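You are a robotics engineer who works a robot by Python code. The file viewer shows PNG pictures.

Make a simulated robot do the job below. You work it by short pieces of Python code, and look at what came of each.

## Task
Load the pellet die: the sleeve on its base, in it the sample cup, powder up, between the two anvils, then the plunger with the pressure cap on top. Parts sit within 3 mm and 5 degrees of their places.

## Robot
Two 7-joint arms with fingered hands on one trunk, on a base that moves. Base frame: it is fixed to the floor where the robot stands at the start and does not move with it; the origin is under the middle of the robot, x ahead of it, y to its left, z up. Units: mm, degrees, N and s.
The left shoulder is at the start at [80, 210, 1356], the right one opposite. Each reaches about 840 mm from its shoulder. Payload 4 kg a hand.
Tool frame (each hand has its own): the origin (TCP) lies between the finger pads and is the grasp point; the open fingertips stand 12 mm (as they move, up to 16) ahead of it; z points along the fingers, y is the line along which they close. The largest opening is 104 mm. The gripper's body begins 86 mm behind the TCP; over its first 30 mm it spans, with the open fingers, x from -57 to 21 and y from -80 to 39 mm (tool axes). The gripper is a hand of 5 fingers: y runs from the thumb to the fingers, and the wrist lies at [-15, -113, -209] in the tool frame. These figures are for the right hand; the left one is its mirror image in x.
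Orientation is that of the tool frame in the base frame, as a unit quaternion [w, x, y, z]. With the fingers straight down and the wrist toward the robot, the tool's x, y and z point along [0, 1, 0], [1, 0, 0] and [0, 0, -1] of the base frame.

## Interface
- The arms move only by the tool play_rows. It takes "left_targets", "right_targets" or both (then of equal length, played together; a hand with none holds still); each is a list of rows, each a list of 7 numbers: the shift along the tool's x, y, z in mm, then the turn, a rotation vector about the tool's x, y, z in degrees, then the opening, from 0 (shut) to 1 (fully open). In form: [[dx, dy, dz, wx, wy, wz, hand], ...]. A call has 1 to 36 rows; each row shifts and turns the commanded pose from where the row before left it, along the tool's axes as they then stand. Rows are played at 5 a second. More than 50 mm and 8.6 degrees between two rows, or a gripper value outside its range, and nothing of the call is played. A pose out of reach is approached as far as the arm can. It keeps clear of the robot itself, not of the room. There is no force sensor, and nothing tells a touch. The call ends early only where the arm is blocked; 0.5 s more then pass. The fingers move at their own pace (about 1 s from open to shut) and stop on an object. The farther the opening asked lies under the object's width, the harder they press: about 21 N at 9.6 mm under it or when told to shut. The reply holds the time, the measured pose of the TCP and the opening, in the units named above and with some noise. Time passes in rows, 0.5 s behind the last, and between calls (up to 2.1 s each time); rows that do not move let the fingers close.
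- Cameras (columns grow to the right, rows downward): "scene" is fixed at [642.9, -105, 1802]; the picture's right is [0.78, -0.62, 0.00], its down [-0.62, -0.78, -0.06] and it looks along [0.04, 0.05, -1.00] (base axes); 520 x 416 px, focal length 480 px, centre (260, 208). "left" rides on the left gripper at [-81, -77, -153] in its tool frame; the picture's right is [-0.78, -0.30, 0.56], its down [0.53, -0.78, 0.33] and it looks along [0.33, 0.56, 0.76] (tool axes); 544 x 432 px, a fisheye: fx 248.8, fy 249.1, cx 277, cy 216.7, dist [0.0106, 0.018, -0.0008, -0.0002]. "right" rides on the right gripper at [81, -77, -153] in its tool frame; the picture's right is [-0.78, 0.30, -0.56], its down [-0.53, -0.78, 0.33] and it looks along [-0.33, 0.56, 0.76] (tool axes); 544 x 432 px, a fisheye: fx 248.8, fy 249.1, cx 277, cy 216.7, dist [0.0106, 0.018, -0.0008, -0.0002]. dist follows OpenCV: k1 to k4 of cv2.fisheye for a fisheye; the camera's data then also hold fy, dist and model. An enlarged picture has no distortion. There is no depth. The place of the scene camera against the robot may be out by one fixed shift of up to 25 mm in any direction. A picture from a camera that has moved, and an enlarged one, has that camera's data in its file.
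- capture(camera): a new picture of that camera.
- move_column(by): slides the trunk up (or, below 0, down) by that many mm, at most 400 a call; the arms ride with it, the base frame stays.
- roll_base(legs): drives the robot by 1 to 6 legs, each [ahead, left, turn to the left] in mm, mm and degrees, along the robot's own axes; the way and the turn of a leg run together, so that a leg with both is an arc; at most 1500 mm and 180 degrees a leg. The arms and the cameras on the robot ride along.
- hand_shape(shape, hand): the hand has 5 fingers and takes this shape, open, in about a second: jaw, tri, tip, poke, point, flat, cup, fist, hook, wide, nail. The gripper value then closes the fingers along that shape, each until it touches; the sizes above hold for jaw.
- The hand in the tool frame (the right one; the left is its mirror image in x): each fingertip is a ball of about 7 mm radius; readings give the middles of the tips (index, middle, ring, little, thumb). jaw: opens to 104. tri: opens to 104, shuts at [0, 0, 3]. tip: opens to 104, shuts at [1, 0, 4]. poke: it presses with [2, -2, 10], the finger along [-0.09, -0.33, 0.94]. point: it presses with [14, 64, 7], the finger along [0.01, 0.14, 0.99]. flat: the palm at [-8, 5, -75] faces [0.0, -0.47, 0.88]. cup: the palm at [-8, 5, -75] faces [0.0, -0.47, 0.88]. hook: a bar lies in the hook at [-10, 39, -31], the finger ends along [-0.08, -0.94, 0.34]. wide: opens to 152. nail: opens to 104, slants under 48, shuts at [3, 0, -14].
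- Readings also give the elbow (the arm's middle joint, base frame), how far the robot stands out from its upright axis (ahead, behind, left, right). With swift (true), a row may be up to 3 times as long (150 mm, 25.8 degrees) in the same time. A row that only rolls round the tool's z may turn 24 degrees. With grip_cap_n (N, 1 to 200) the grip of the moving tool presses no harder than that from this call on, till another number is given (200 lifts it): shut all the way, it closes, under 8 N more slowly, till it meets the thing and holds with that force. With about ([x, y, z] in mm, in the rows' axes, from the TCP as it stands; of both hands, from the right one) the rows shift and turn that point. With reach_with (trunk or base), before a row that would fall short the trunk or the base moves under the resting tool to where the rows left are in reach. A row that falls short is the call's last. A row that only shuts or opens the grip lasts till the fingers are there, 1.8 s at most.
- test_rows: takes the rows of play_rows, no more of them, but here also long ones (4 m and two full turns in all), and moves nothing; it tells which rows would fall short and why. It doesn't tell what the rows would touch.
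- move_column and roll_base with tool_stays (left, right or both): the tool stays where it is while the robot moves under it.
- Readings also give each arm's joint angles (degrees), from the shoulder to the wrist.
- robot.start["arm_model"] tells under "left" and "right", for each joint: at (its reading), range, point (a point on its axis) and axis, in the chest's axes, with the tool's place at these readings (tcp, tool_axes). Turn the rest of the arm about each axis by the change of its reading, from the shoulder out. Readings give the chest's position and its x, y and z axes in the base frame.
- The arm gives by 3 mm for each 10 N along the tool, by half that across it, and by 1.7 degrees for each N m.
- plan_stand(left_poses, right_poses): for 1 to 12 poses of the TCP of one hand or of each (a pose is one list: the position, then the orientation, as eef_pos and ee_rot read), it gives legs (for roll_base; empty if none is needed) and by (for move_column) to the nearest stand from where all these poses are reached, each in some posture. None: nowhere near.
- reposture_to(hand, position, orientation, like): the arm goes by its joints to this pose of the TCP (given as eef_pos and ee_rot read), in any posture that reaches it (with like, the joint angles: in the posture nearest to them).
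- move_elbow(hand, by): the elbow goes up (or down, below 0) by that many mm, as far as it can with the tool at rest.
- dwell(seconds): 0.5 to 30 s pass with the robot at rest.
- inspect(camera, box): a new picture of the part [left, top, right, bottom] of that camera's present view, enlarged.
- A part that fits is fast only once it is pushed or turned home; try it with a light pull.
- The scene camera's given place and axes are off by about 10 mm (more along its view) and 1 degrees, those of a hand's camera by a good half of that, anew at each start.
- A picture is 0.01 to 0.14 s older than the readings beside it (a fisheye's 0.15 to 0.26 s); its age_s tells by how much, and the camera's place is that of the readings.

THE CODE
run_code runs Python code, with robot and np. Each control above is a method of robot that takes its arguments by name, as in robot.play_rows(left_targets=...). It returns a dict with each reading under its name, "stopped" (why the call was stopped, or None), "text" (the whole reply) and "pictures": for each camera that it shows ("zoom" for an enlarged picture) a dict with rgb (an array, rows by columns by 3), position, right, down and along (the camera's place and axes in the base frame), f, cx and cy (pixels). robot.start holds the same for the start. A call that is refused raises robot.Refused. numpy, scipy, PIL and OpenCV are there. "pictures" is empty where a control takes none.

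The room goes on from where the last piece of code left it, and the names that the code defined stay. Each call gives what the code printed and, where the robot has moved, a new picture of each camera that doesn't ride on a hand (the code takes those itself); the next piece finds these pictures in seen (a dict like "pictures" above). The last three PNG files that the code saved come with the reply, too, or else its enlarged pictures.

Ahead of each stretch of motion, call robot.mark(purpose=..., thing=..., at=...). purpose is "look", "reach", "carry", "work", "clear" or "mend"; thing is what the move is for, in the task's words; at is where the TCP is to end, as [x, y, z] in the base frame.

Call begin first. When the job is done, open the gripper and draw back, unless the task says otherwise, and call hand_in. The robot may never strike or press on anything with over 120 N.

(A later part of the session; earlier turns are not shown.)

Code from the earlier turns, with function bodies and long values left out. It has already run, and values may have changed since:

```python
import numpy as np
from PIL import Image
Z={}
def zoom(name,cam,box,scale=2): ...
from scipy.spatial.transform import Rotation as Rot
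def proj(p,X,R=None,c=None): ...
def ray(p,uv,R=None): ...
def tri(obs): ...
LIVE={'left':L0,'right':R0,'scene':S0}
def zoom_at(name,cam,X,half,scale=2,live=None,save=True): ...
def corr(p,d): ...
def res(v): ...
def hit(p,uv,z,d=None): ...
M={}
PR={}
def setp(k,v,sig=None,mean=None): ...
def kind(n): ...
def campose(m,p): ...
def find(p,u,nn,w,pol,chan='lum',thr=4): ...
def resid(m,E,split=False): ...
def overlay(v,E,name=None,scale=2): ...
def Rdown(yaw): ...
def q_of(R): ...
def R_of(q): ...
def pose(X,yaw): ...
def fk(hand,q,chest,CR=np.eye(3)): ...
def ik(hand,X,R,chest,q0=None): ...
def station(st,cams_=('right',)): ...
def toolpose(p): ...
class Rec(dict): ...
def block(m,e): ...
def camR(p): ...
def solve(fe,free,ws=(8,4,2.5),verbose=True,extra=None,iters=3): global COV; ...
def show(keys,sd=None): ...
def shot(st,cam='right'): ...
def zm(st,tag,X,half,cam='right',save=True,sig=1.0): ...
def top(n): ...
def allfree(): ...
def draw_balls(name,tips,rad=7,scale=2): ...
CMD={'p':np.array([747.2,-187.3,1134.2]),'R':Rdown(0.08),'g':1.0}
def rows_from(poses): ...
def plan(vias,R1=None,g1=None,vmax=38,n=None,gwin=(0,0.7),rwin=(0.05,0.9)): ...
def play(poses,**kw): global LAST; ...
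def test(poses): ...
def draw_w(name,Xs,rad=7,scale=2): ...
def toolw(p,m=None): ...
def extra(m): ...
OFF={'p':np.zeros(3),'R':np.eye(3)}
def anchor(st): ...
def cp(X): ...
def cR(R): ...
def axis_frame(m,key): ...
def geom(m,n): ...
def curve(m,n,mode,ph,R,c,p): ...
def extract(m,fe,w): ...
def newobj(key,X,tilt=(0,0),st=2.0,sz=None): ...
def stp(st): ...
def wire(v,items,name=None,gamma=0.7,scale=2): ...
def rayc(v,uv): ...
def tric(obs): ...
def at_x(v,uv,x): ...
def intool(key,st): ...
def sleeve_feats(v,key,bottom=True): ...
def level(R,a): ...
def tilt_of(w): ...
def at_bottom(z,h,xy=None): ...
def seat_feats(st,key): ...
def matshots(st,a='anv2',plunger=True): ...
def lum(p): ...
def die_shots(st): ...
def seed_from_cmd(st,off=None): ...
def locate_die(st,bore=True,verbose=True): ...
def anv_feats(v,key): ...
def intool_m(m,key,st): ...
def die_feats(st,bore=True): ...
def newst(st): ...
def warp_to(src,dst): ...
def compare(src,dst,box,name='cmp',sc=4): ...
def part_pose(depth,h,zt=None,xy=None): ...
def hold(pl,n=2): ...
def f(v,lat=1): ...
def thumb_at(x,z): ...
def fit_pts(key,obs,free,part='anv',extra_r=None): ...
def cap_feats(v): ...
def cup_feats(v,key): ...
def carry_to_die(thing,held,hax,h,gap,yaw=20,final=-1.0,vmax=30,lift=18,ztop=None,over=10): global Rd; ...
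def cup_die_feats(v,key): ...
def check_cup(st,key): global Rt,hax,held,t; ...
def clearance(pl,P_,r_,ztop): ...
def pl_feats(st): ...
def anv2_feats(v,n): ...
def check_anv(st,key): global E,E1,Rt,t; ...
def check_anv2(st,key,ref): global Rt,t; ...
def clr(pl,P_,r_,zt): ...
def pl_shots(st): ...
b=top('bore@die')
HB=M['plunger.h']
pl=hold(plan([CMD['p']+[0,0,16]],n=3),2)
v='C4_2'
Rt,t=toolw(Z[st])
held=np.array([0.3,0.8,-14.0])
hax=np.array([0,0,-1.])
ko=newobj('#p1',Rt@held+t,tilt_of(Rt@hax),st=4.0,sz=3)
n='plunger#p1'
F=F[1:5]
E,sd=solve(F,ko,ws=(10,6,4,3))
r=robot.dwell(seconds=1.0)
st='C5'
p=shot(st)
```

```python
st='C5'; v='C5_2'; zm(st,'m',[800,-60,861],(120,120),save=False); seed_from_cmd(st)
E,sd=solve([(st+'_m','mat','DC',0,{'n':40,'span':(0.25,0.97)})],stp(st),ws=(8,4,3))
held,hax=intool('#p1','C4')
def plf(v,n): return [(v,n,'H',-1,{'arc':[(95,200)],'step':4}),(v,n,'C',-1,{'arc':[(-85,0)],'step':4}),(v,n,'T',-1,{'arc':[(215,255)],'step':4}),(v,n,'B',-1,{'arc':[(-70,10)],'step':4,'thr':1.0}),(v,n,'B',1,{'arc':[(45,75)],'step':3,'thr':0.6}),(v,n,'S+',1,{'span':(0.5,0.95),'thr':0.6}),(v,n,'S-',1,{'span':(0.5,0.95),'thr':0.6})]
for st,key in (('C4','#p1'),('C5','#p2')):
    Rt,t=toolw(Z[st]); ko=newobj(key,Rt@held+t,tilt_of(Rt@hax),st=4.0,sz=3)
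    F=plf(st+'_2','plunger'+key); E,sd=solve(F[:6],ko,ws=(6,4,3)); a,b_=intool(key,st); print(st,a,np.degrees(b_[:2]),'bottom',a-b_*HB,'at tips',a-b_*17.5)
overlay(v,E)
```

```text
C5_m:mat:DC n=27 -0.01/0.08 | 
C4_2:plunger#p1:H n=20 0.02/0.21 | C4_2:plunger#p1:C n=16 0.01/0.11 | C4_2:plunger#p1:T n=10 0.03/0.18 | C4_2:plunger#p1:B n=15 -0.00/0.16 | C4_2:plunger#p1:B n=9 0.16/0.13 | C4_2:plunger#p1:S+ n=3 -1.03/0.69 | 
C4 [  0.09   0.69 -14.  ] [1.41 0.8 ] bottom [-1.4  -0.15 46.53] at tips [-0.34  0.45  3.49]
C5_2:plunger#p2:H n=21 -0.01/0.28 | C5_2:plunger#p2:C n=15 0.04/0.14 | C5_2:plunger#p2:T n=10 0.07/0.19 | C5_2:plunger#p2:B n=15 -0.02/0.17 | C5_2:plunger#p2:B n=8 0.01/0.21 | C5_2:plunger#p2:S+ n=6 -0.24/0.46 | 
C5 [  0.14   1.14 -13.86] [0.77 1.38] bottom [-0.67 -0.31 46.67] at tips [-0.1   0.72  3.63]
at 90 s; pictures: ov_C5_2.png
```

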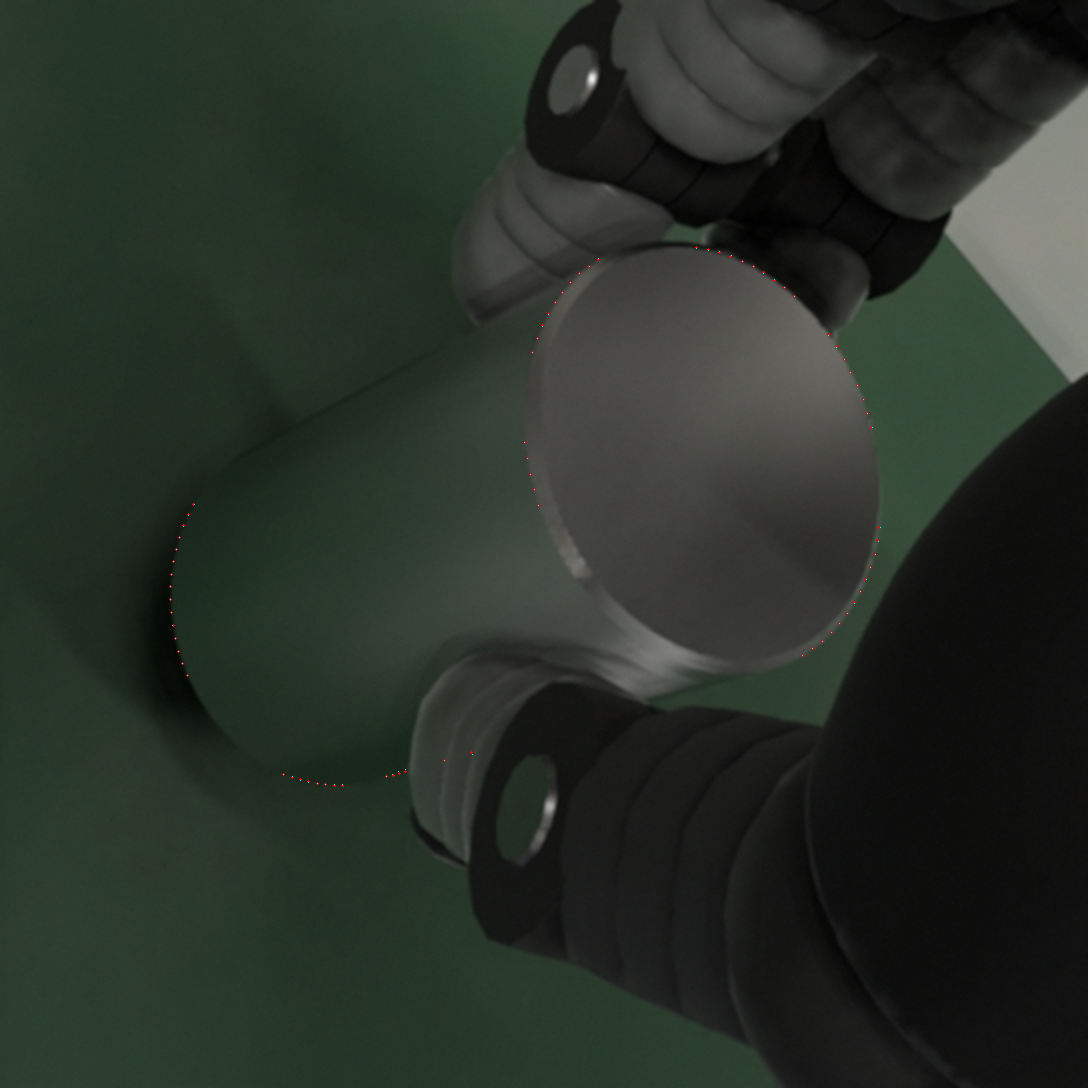

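```python
held=np.array([0.1,0.9,-13.8]); hax=np.array([np.radians(1.0),np.radians(1.1),-1.]); hax/=np.linalg.norm(hax)
OFF['p']=np.array([-2.0,1.5,0.3]); OFF['R']=Rot.from_rotvec(np.radians([-0.3,0.06,-0.17])).as_matrix()
Rd=level(Rdown(20),hax); b=top('bore@die'); gap=3.5
tgt=np.array([b[0],b[1],b[2]+gap+HB])-Rd@held
s0=CMD['p'].copy(); e0=cp(tgt); d=e0-s0
pl=plan([s0+[0,0,12],s0+d*[.14,.14,0]+[0,0,46],s0+d*[.5,.5,0]+[0,0,d[2]+12],s0+d*[.9,.9,0]+[0,0,d[2]+11],e0+[0,0,4.5]],cR(Rd),vmax=30,rwin=(0.2,0.85))
pl+=[(e0+[0,0,1.5],pl[-1][1],pl[-1][2]),(e0,pl[-1][1],pl[-1][2])]
pl=hold(pl,3)
print(np.array([p_[0] for p_ in pl]).round(0).tolist())
print([round(float(np.hypot(max(0,np.hypot(*(p_[0][:2]+OFF['p'][:2]-b[:2]))-45.2),max(0,p_[0][2]-46.8-b[2]))),0) for p_ in pl])
txt=robot.test_rows(right_targets=rows_from(pl))['text']; print(txt[:60])
if txt.startswith('every row is in reach'):
    robot.mark(purpose='carry',thing='plunger',at=[float(tgt[0]),float(tgt[1]),float(tgt[2]-gap-14)])
    r=play(pl,grip_cap_n=15)
    def die_shots2(st):
        p=shot(st); Image.fromarray(p['rgb']).resize((1088,864),Image.LANCZOS).save('R.png')
        zm(st,'1',top('bore@die')+[0,0,4],40,sig=1.5,save=False); zm(st,'2',top('disc')+[0,0,14],46,sig=1.3,save=False); zm(st,'m',[830,0,861],(70,70),save=False)
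        zm(st,'t',CMD['p']+OFF['p']+[0,0,-12],56,sig=1.3,save=False)
    die_shots2('C6'); seed_from_cmd('C6')
    Rt,t=toolw(Z['C6']); ko=newobj('#p3',Rt@held+t,tilt_of(Rt@hax),st=2.0,sz=1.0)
    wire('C6_t',[('plunger#p3','T C B S- S+'),('bore@die','T')]); wire('C6_2',[('disc','T'),('sleeve@die','T B S- S+')])
```

```text
[[839.0, -14.0, 928.0], [838.0, -14.0, 939.0], [831.0, -19.0, 954.0], [816.0, -27.0, 968.0], [797.0, -38.0, 982.0], [775.0, -50.0, 994.0], [752.0, -64.0, 1000.0], [728.0, -77.0, 1000.0], [705.0, -90.0, 999.0], [686.0, -101.0, 999.0], [671.0, -110.0, 998.0], [662.0, -115.0, 994.0], [658.0, -117.0, 992.0], [658.0, -117.0, 989.0], [658.0, -117.0, 988.0], [658.0, -117.0, 988.0], [658.0, -117.0, 988.0], [658.0, -117.0, 988.0]]
[162.0, 161.0, 152.0, 135.0, 114.0, 89.0, 63.0, 37.0, 17.0, 14.0, 13.0, 9.0, 8.0, 5.0, 3.0, 3.0, 3.0, 3.0]
every row is in reach
right fingertips at the last pose, as 
t=93.5 rows=18 stopped=None pos=[657.3, -115.5, 987.8] err=[-1.15  1.22  0.05] roterr=[-0.38  0.31 -0.38] open=21.9
  tips [9.6, 17.1, 3.7] [-9.2, 18.0, 3.0] [-0.2, -20.9, 3.4] q [15.7, -16.8, -11.7, 126.7, 13.1, -75.9, -24.3] chest [303.1, 39.2, 1355.8]
at 94 s; pictures: scene, R.png, w_C6_t.png, w_C6_2.png
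```

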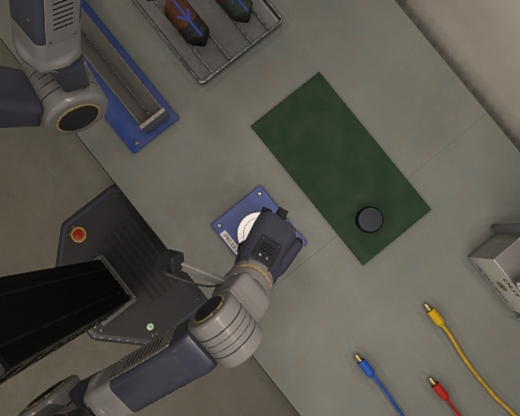

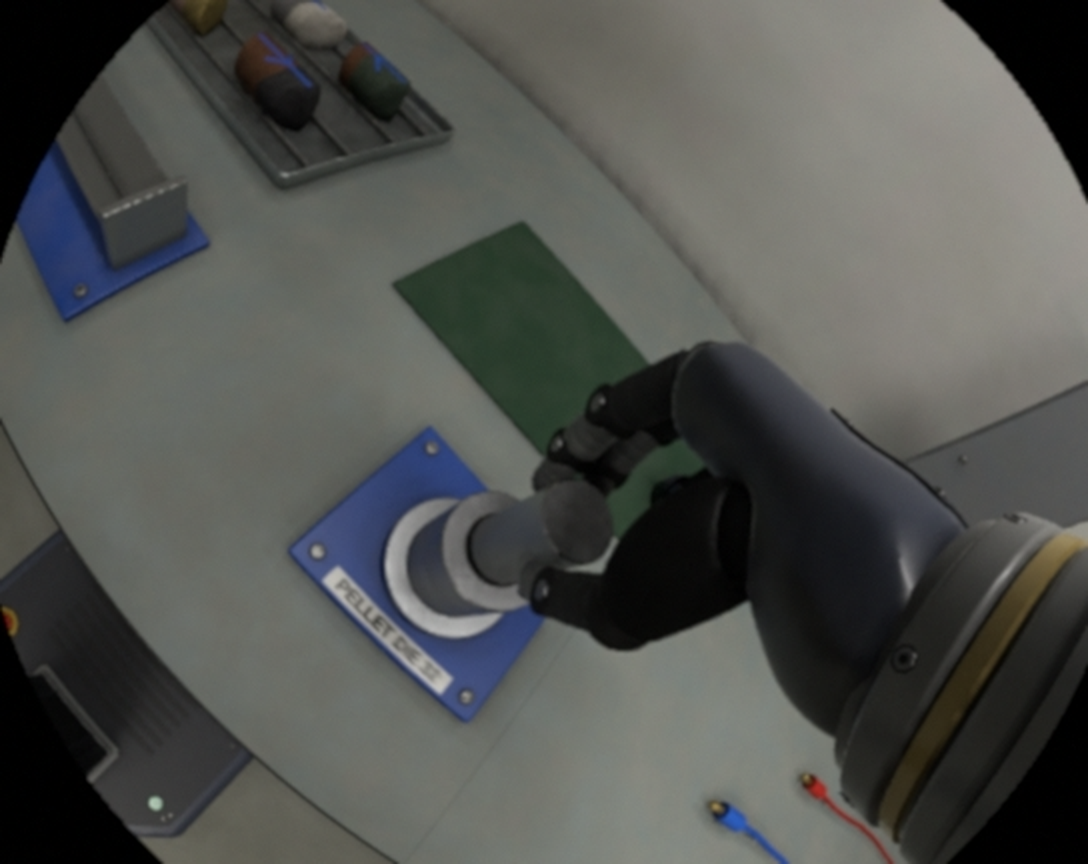

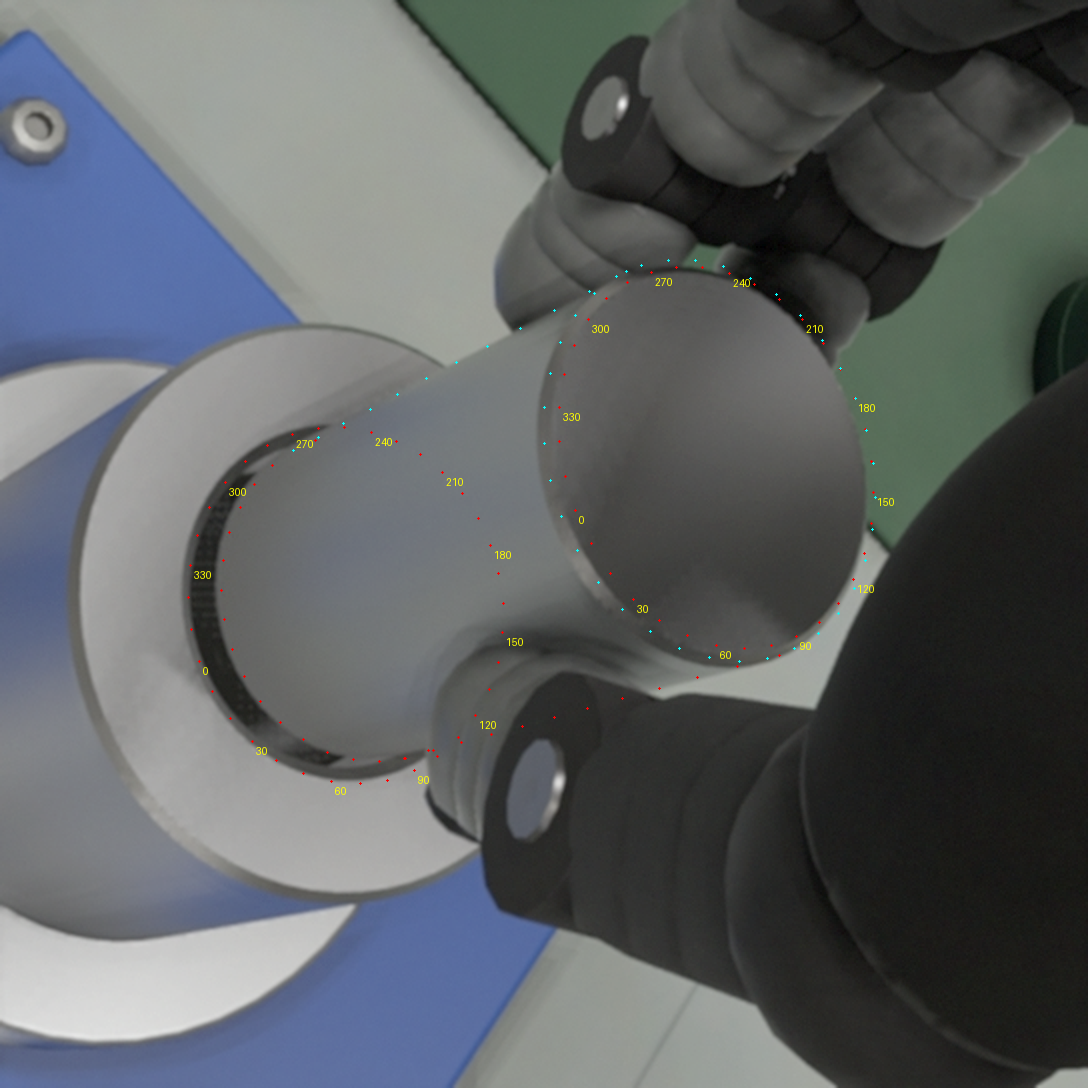

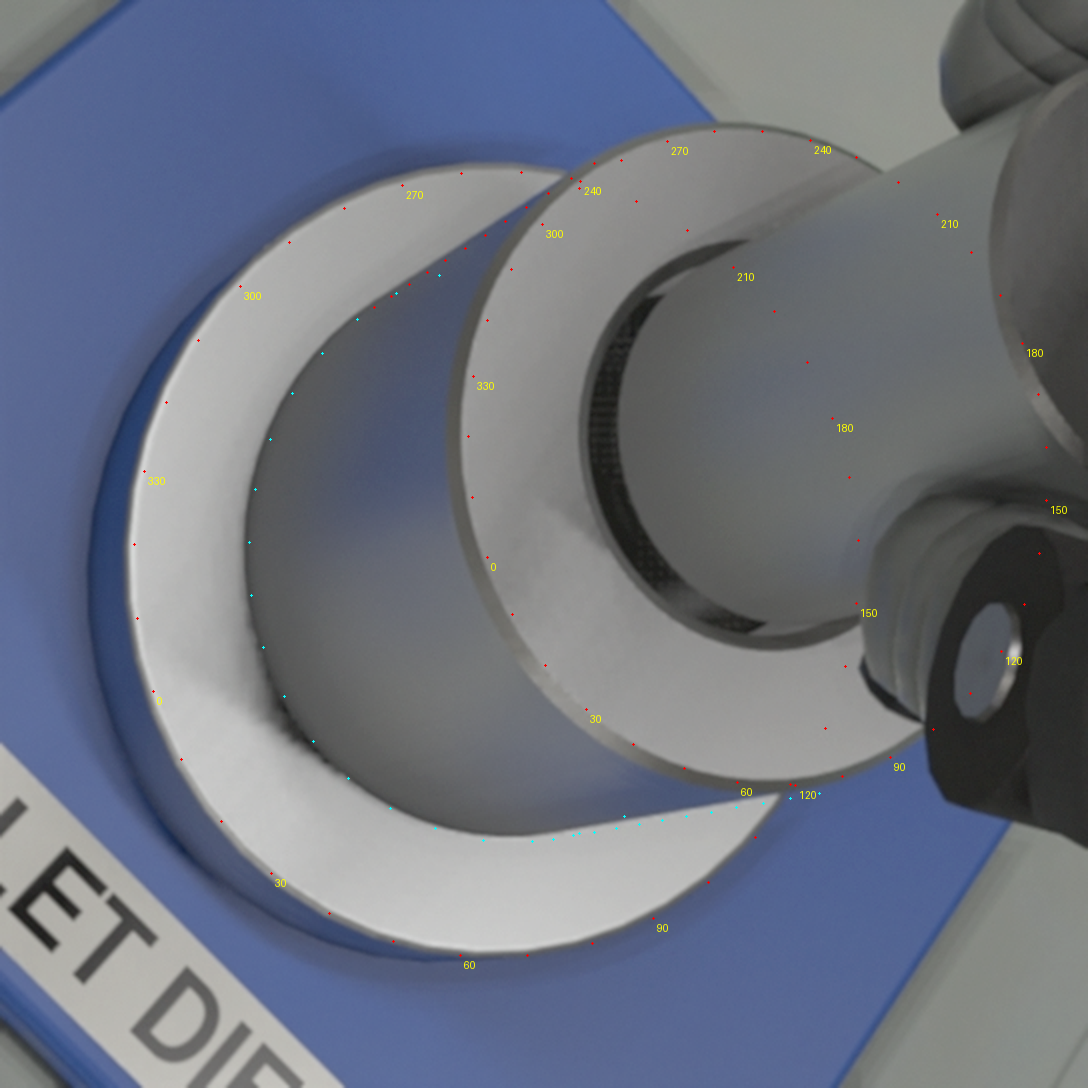

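```python
def die_feats2(st):
    a,b2=st+'_1',st+'_2'; s_='sleeve@die'
    return [(b2,'disc','T',-1,{'arc':[(-100,95)],'step':3}),(st+'_m','mat','DC',0,{'n':50}),(b2,s_,'S-',1,{'span':(0.4,0.97)}),(b2,s_,'S+',1,{'span':(0.4,0.97)}),
      (a,s_,'T',-1,{'arc':[(-110,0),(35,80)],'step':3,'thr':2}),(b2,s_,'B',1,{'arc':[(-75,-10),(35,70)],'step':3}),(a,'bore@die','T',1,{'arc':[(-85,85)],'step':3,'thr':2})]
def loc2(st):
    newst(st); seed_from_cmd(st); F=die_feats2(st)
    solve(F[:4],stp(st),ws=(14,8,4),verbose=False); E,sd=solve(F,stp(st),ws=(4,3,2.5)); anchor(st); return E
def pl_fit(st,key,bottom=True):
    global Rt,t
    Rt,t=toolw(Z[st]); ko=newobj(key,Rt@held+t,tilt_of(Rt@hax),st=3.0,sz=1.5); n='plunger'+key; v=st+'_t'
    F=[(v,n,'H',1,{'arc':[(90,135)],'step':3}),(v,n,'T',-1,{'arc':[(210,260)],'step':4}),(v,n,'C',1,{'arc':[(-60,-15)],'step':3,'thr':1}),(v,n,'H',1,{'arc':[(148,175)],'step':3,'chan':'grn','thr':1}),
       (v,n,'S+',1,{'span':(0.05,0.2)}),(v,n,'S-',1,{'span':(0.05,0.2)}),(v,n,'S+',1,{'span':(0.35,0.8)}),(v,n,'S-',1,{'span':(0.35,0.8)})]
    if bottom: F+=[(st+'_1',n,'B',-1,{'arc':[(-60,20),(48,65)],'step':3})]
    E,sd=solve(F,ko,ws=(10,6,4,3)); a,b_=intool(key,st); print('in tool',a,np.degrees(b_[:2]),{k[-2:]:round(float(v_),2) for k,v_ in sd.items()})
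    X,Q=axis_frame(M,key); print('bottom-bore',X-Q[:,2]*HB-top('bore@die'),'top-bore',X-top('bore@die'),'tilt',tilt_of(Q[:,2]))
    return E
E1=loc2('C6'); E=pl_fit('C6','#p3'); overlay('C6_t',E); overlay('C6_1',E+E1)
```

```text
C6_2:disc:T n=64 0.00/0.23 | C6_m:mat:DC n=50 -0.04/0.10 | C6_2:sleeve@die:S- n=25 -0.03/0.06 | C6_2:sleeve@die:S+ n=25 -0.02/0.03 | C6_1:sleeve@die:T n=52 -0.36/0.33 | C6_2:sleeve@die:B n=34 0.05/0.07 | C6_1:bore@die:T n=57 0.32/0.31 | 
tool [ 656.33 -115.66  989.14] offset [-2.13  1.05  1.39] rot [-0.42  0.23 -0.41]
C6_t:plunger#p3:H n=14 -0.62/0.64 | C6_t:plunger#p3:T n=13 0.30/0.65 | C6_t:plunger#p3:C n=14 0.12/0.08 | C6_t:plunger#p3:H n=9 0.01/0.11 | C6_t:plunger#p3:S+ n=22 -0.20/0.20 | C6_t:plunger#p3:S- n=7 -0.25/0.24 | C6_1:plunger#p3:B n=32 -0.01/0.11 | 
in tool [  0.13   0.62 -12.86] [0.61 0.5 ] {'.x': 0.16, '.y': 0.09, '.z': 0.22, 'tx': 0.09, 'ty': 0.11}
bottom-bore [-0.08  0.01  3.65] top-bore [-0.35 -0.47 64.2 ] tilt [ 0.45 -0.26]
at 94 s; pictures: ov_C6_t.png, ov_C6_1.png
```

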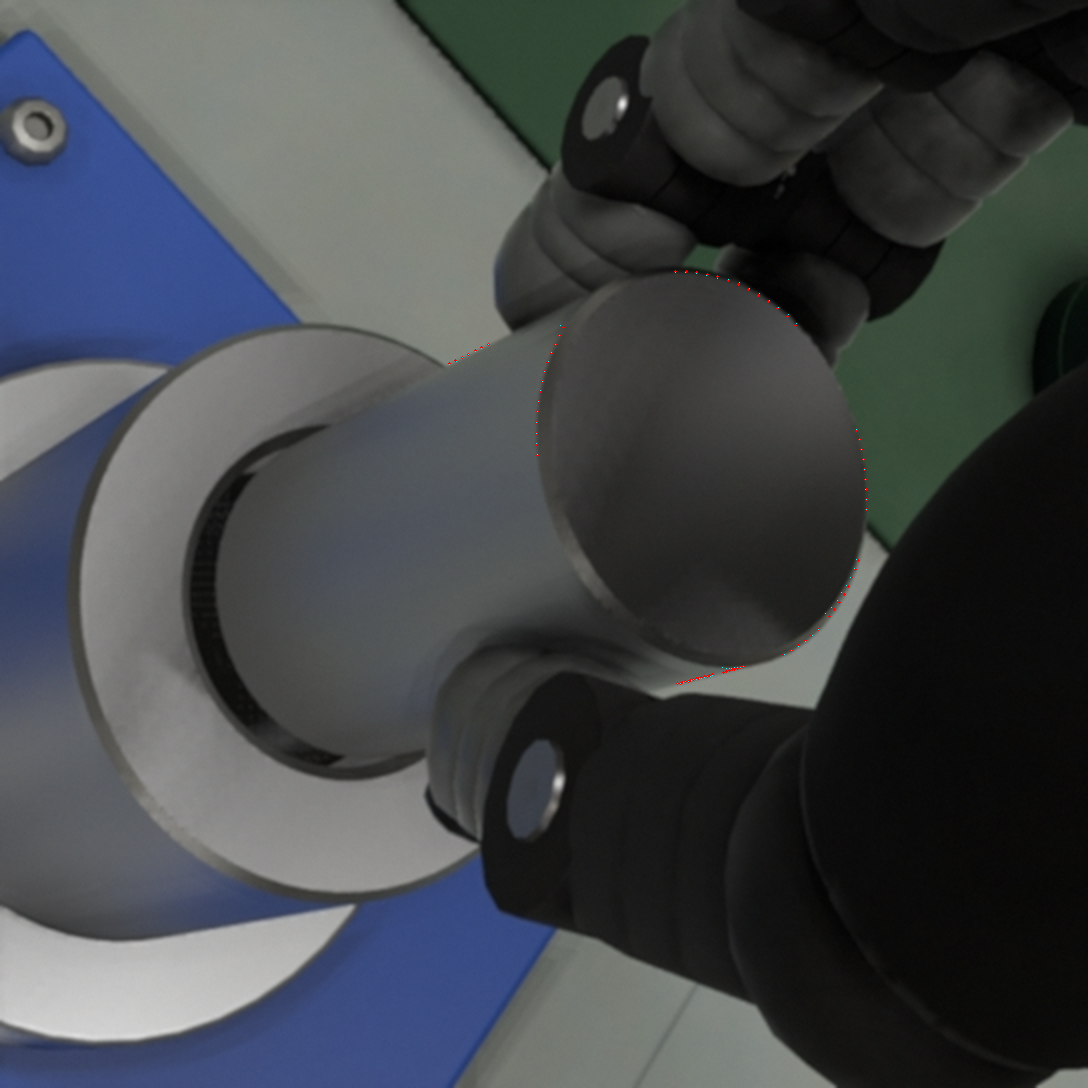

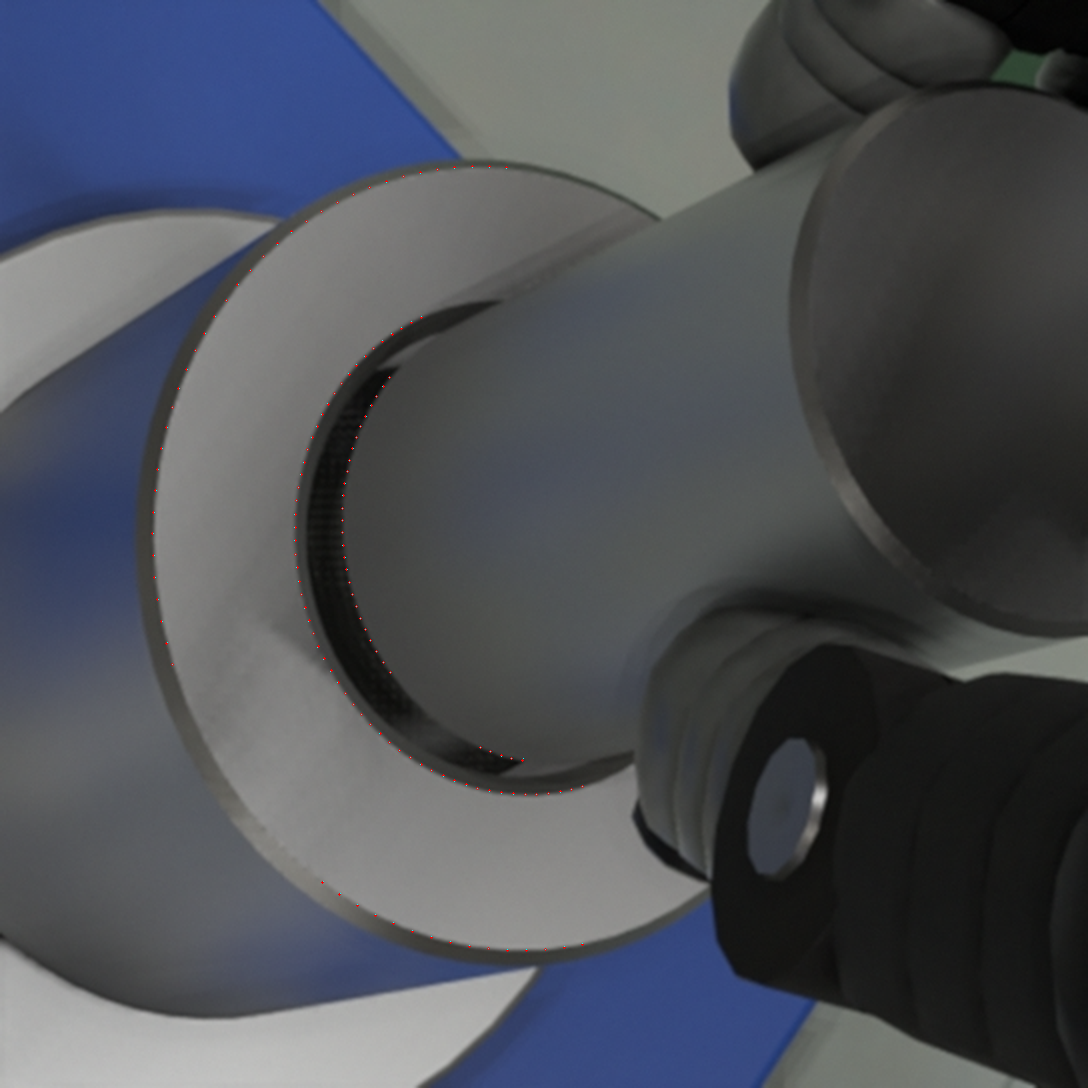

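```python
held,hax=intool('#p3','C6'); Rt,t=toolw(Z['C6'])
Rd=level(Rt,hax); b=top('bore@die')
tgt=np.array([b[0]+0.1,b[1]-0.35,923.5+HB])-Rd@held
robot.mark(purpose='carry',thing='plunger',at=[float(v_) for v_ in tgt])
pl=hold(plan([cp(tgt)],cR(Rd),n=7,rwin=(0,0.7)),2); print(np.array([p_[0] for p_ in pl]).round(1).tolist())
r=play(pl)
die_shots2('C7'); E1=loc2('C7'); E=pl_fit('C7','#p4',bottom=False); overlay('C7_t',E); compare('C6_t','C7_t',(70,110,480,420),sc=3)
```

```text
[[658.5, -116.7, 986.8], [658.5, -116.7, 984.2], [658.6, -116.7, 980.7], [658.7, -116.7, 976.9], [658.8, -116.7, 973.4], [658.8, -116.7, 970.8], [658.8, -116.7, 969.8], [658.8, -116.7, 969.8], [658.8, -116.7, 969.8]]
t=95.6 rows=9 stopped=None pos=[657.3, -116.4, 971.8] err=[-1.55  0.3   2.  ] roterr=[ 0.09 -0.11 -0.22] open=21.8
  tips [9.8, 17.2, 5.0] [-9.2, 18.0, 3.0] [-0.2, -20.9, 3.4] q [15.6, -18.5, -11.3, 124.1, 13.5, -71.8, -25.8] chest [303.0, 39.1, 1355.8]
C7_2:disc:T n=63 0.00/0.29 | C7_m:mat:DC n=50 -0.02/0.06 | C7_2:sleeve@die:S- n=25 0.10/0.10 | C7_2:sleeve@die:S+ n=25 -0.02/0.09 | C7_1:sleeve@die:T n=51 -0.25/0.23 | C7_2:sleeve@die:B n=34 0.05/0.06 | C7_1:bore@die:T n=52 0.31/0.29 | 
tool [ 656.87 -114.73  971.35] offset [-1.98  1.97  1.55] rot [-0.03 -0.09 -0.39]
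C7_t:plunger#p4:H n=15 0.79/0.91 | C7_t:plunger#p4:T n=13 -0.47/0.17 | C7_t:plunger#p4:C n=14 0.19/0.25 | C7_t:plunger#p4:H n=8 -0.22/0.15 | C7_t:plunger#p4:S+ n=13 -0.71/0.50 | C7_t:plunger#p4:S- n=11 0.45/1.37 | 
in tool [  0.28   0.91 -12.58] [ 1.09 -0.92] {'.x': 0.27, '.y': 0.17, '.z': 0.43, 'tx': 0.17, 'ty': 0.58}
bottom-bore [  2.32   1.16 -14.38] top-bore [ 0.4   0.73 46.15] tilt [ 0.42 -1.81]
at 96 s; pictures: scene, R.png, ov_C7_t.png, cmp.png
```

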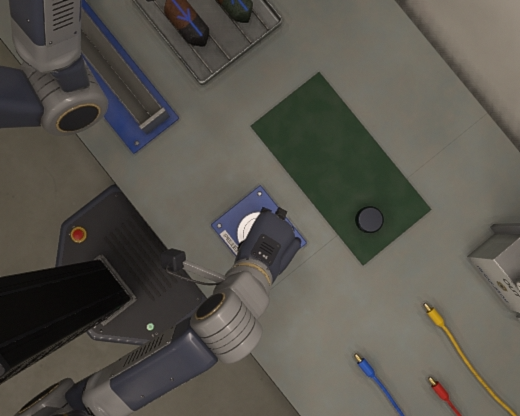

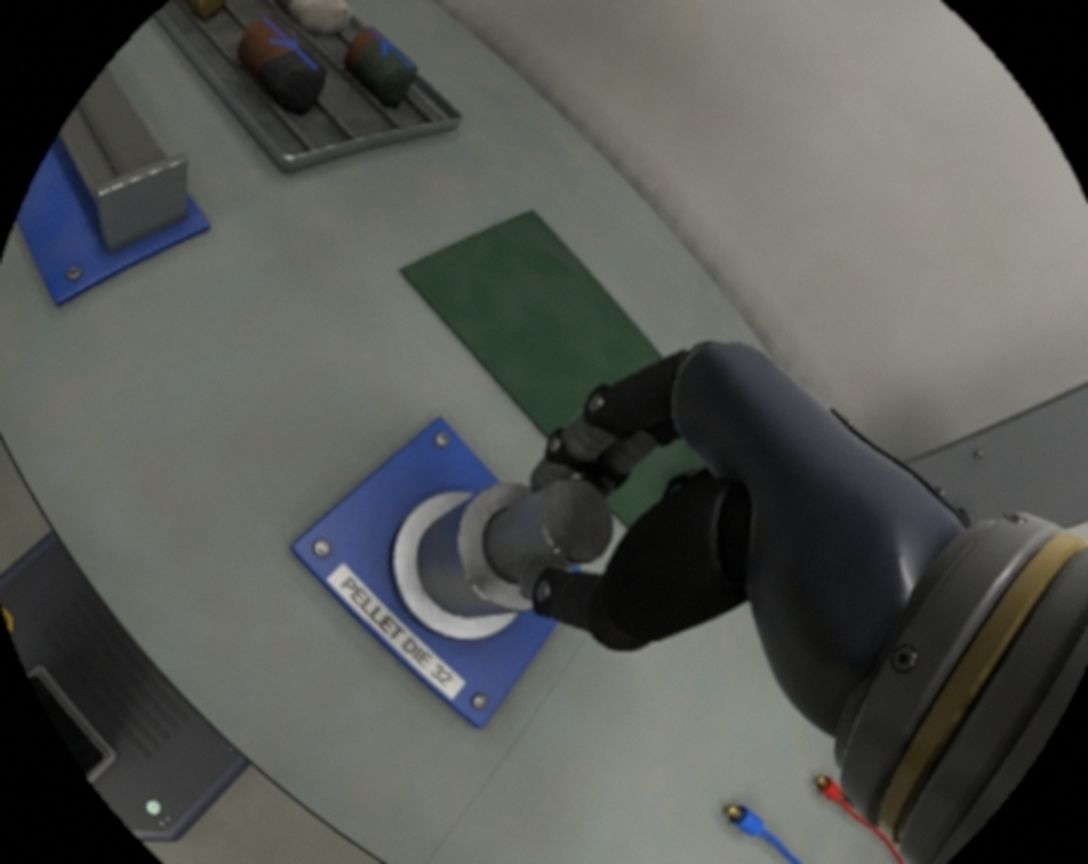

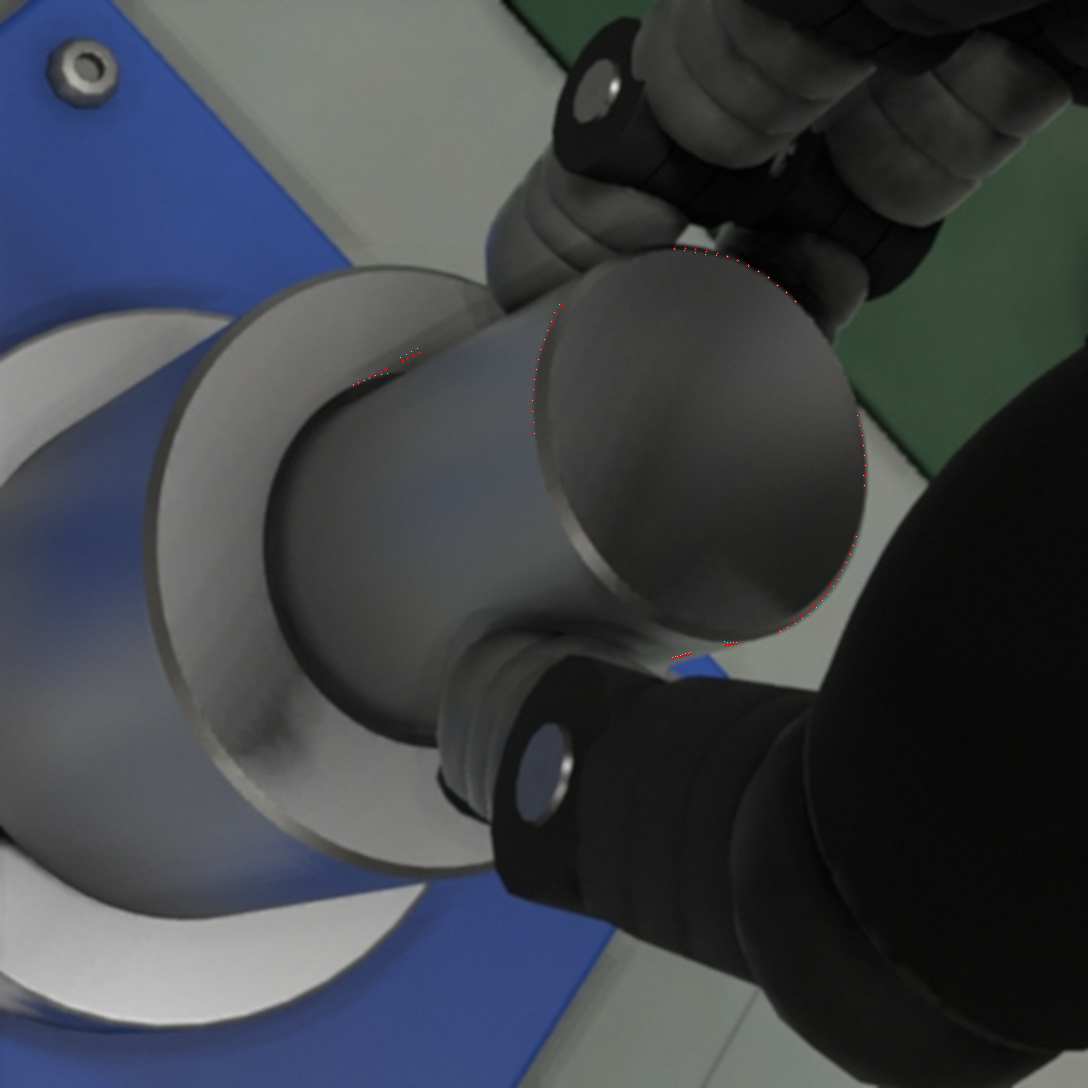

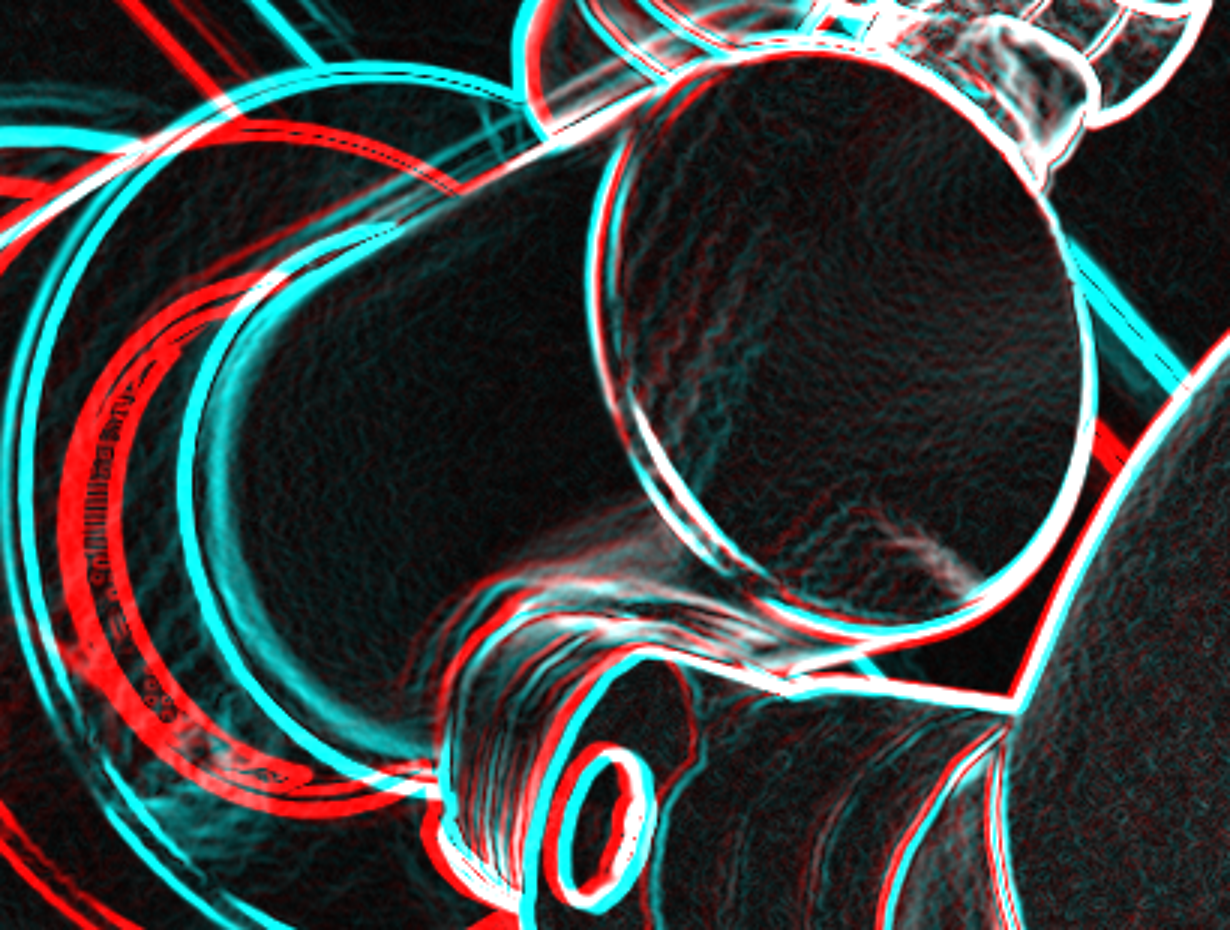

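```python
robot.mark(purpose='clear',thing='plunger',at=[float(v_) for v_ in CMD['p']+OFF['p']])
pl=[(CMD['p'].copy(),CMD['R'].copy(),0.55)]; r=play(hold(pl,1))
die_shots2('C8'); E1=loc2('C8')
st='C8'; key='#p5'; b=top('bore@die'); ko=newobj(key,[b[0],b[1],984.0],(0,0),st=0.5,sz=3); n='plunger'+key; v=st+'_t'
PR[key+'.x']=(b[0],0.7); PR[key+'.y']=(b[1],0.7)
wire(v,[(n,'T C S- S+'),('bore@die','T')])
zm('C8','c',top('cap')+[0,0,-10],34)
```

```text
t=97.3 rows=2 stopped=None pos=[657.1, -116.5, 971.7] err=[-1.75  0.2   1.9 ] roterr=[ 0.25 -0.08 -0.22] open=57.8
  tips [8.5, 36.4, 4.1] [-9.6, 35.3, 4.1] [0.1, -37.2, 2.5] q [15.6, -18.4, -11.3, 124.1, 13.5, -71.8, -25.8] chest [302.7, 39.3, 1355.8]
C8_2:disc:T n=63 0.06/0.24 | C8_m:mat:DC n=50 -0.02/0.07 | C8_2:sleeve@die:S- n=25 0.10/0.09 | C8_2:sleeve@die:S+ n=25 -0.05/0.07 | C8_1:sleeve@die:T n=45 -0.23/0.28 | C8_2:sleeve@die:B n=34 0.02/0.07 | C8_1:bore@die:T n=57 0.31/0.30 | 
tool [ 656.65 -115.07  971.6 ] offset [-2.2   1.63  1.8 ] rot [-0.01 -0.08 -0.38]
at 97 s; pictures: scene, R.png, w_C8_t.png, C8_c.png
```

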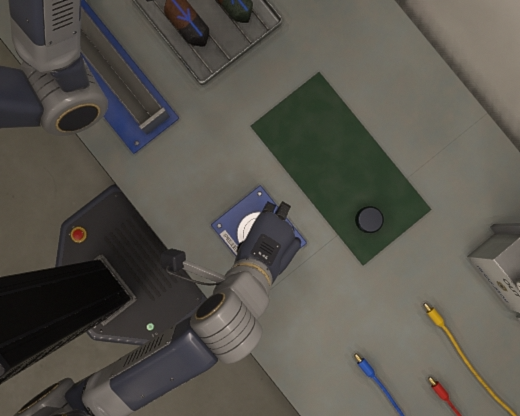

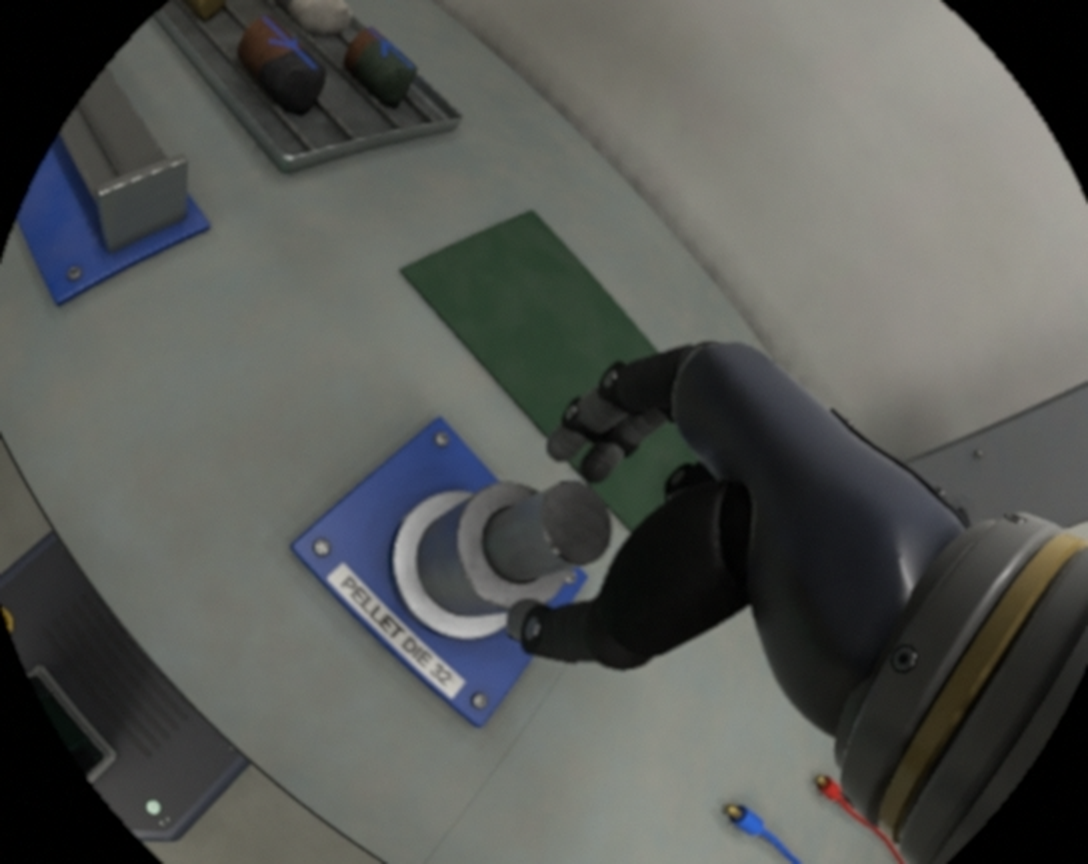

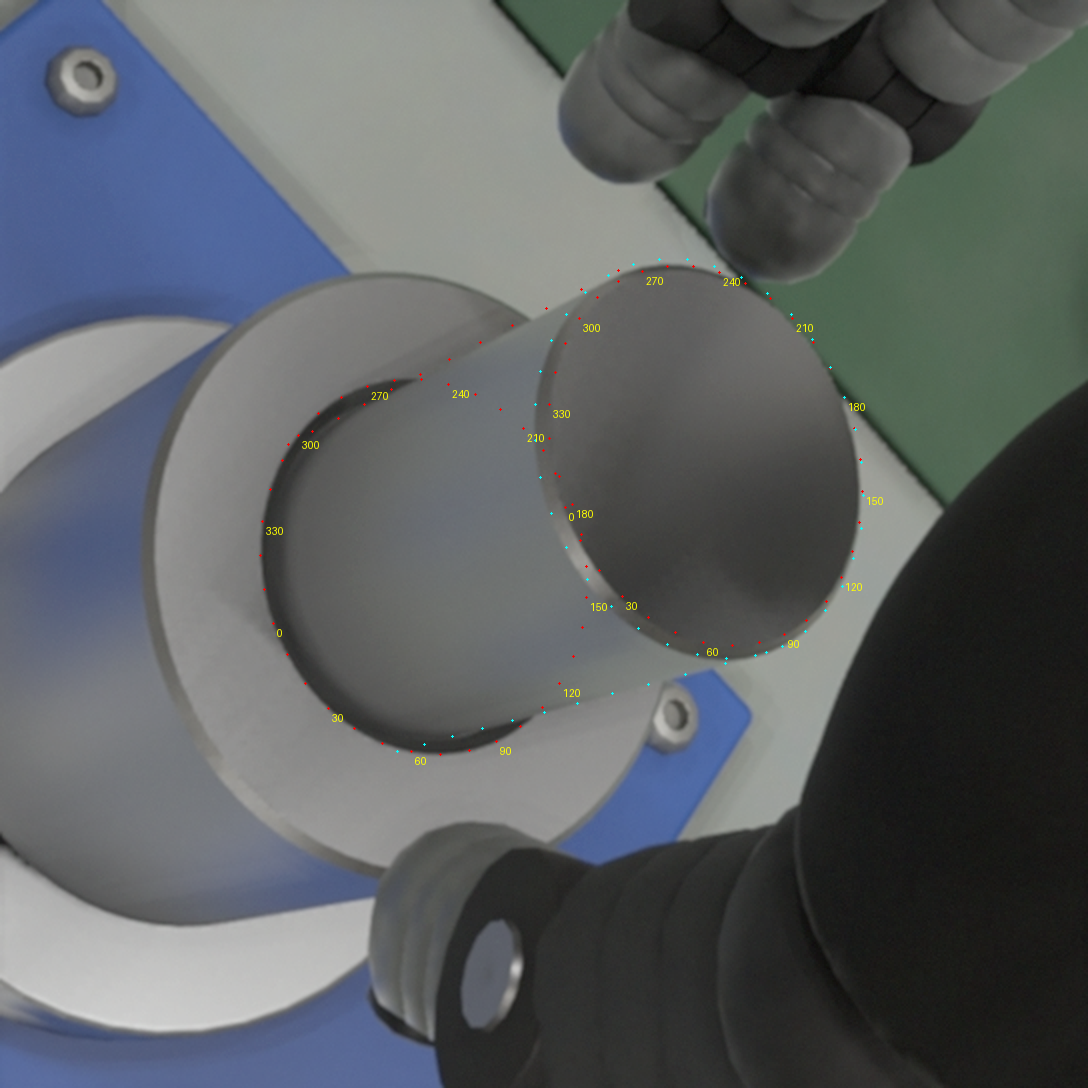

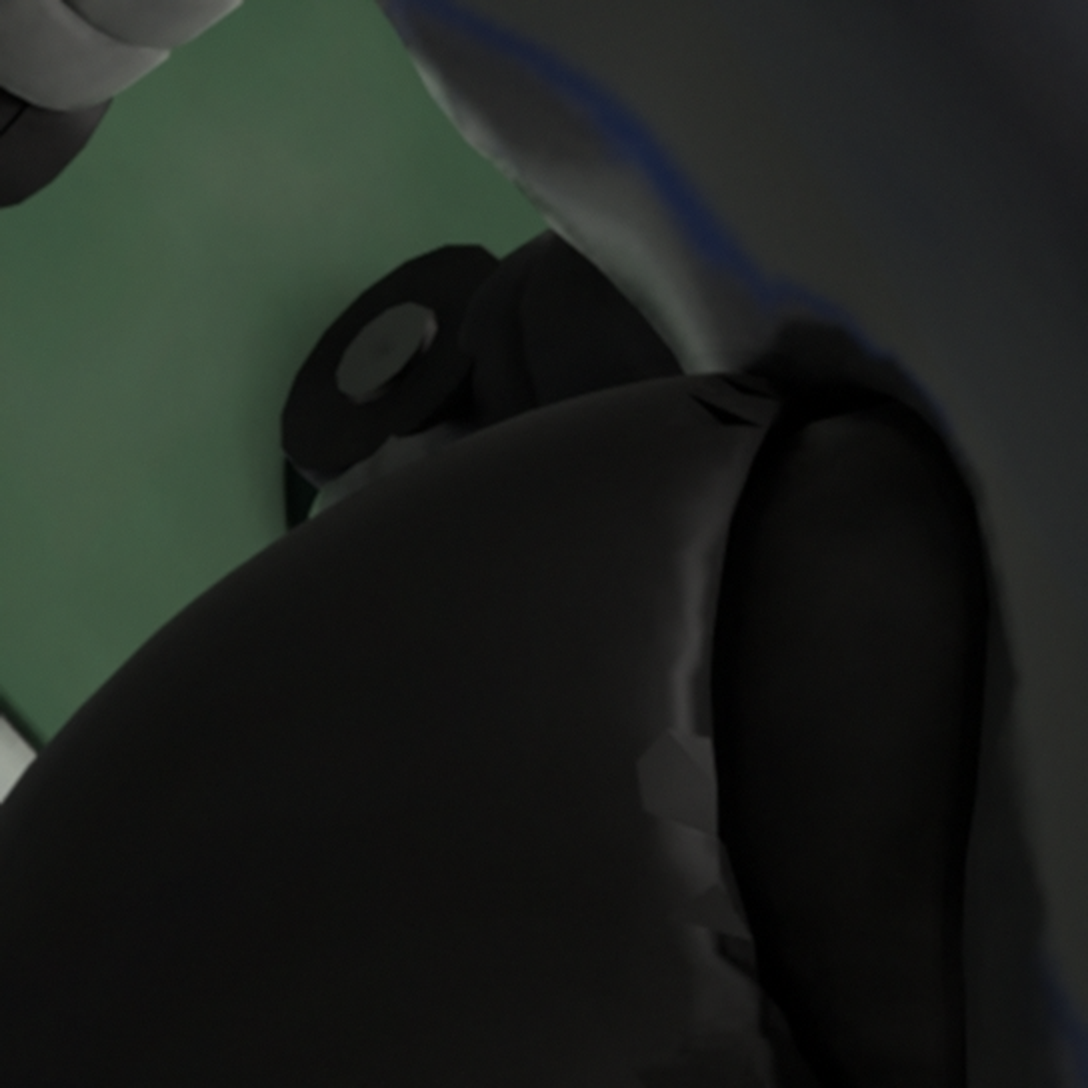

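```python
F=[(v,n,'H',1,{'arc':[(88,172)],'step':3}),(v,n,'H',1,{'arc':[(200,228),(252,275)],'step':3}),(v,n,'C',-1,{'arc':[(-5,20)],'step':3,'thr':1}),(v,n,'C',1,{'arc':[(-70,-25),(45,70)],'step':3,'thr':1}),(v,n,'S+',1,{'span':(0.03,0.3)}),(v,n,'S-',1,{'span':(0.03,0.15)})]
r0=M['plunger.r']; PR['plunger.r']=(16.05,0.15)
E,sd=solve(F,ko+['plunger.r'],ws=(8,4,3)); X,Q=axis_frame(M,key); print(X,X-b,tilt_of(Q[:,2]),M['plunger.r'],sd)
PT=X.copy()
overlay(v,E)
LIVE['scene']=dict(robot.capture(camera='scene')['pictures']['scene'],cam='scene'); zm('C8','S',top('cap'),(43,35),cam='scene')
print([k for k in Z if 'cap' in k or k.endswith('_c')])
print([ (k,Z[k]['rgb'].shape) for k in Z if k[0] in 'AB' ][:80])
```

```text
C8_t:plunger#p5:H n=28 -0.06/0.23 | C8_t:plunger#p5:H n=8 0.08/0.08 | C8_t:plunger#p5:C n=6 0.06/0.06 | C8_t:plunger#p5:C n=23 0.08/0.08 | C8_t:plunger#p5:S+ n=6 -0.73/0.60 | C8_t:plunger#p5:S- n=25 -0.04/0.06 | 
[ 657.12 -115.32  983.36] [ 0.02 -0.19 45.55] [ 0.16 -0.05] 16.001964810952686 {'#p5.x': np.float64(0.5157988619081604), '#p5.y': np.float64(0.24746214880919812), '#p5.z': np.float64(0.7209444205578742), '#p5.tx': np.float64(0.2558877302838568), '#p5.ty': np.float64(0.33294317640957727), 'plunger.r': np.float64(0.08248030676159615)}
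['C1_c', 'C8_c']
[('A1', (432, 544, 3)), ('A1_1', (544, 544, 3)), ('A1_2', (544, 544, 3)), ('A1_m', (544, 544, 3)), ('A2', (432, 544, 3)), ('A2_1', (544, 544, 3)), ('A2_2', (544, 544, 3)), ('A2_m', (544, 544, 3)), ('A3', (432, 544, 3)), ('A3_1', (544, 544, 3)), ('A3_2', (544, 544, 3)), ('A3_m', (544, 544, 3)), ('A4', (432, 544, 3)), ('A4_1', (544, 544, 3)), ('A4_2', (544, 544, 3)), ('A4_m', (544, 544, 3)), ('A5', (432, 544, 3)), ('A5_1', (544, 544, 3)), ('A5_2', (544, 544, 3)), ('A5_m', (544, 544, 3)), ('A6', (432, 544, 3)), ('A6_1', (544, 544, 3)), ('A6_2', (544, 544, 3)), ('A6_m', (544, 544, 3)), ('A7', (432, 544, 3)), ('A7_1', (544, 544, 3)), ('A7_2', (544, 544, 3)), ('A7_m', (544, 544, 3)), ('A7_3', (544, 544, 3)), ('B1', (432, 544, 3)), ('B1_1', (544, 544, 3)), ('B1_2', (544, 544, 3)), ('B1_m', (544, 544, 3)), ('B2', (432, 544, 3)), ('B2_1', (544, 544, 3)), ('B2_2', (544, 544, 3)), ('B2_m', (544, 544, 3)), ('B3', (432, 544, 3)), ('B3_1', (544, 544, 3)), ('B4', (432, 544, 3)), ('B4_1', (544, 544, 3)), ('B4_2', (544, 544, 3)), ('B4_m', (544, 544, 3)), ('B5', (432, 544, 3)), ('B5_1', (544, 544, 3)), ('B5_2', (544, 544, 3)), ('B5_m', (544, 544, 3)), ('B6', (432, 544, 3)), ('B6_1', (544, 544, 3)), ('B6_2', (544, 544, 3)), ('B6_m', (544, 544, 3)), ('B7', (432, 544, 3)), ('B7_1', (544, 544, 3)), ('B7_2', (544, 544, 3)), ('B7_m', (544, 544, 3)), ('B8', (432, 544, 3)), ('B8_1', (544, 544, 3)), ('B8_2', (544, 544, 3)), ('B8_m', (544, 544, 3)), ('B8_3', (544, 544, 3)), ('B9', (432, 544, 3)), ('B9_1', (544, 544, 3)), ('B9_2', (544, 544, 3)), ('B9_m', (544, 544, 3)), ('B9_3', (544, 544, 3))]
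at 97 s; pictures: ov_C8_t.png, C8_S.png
```

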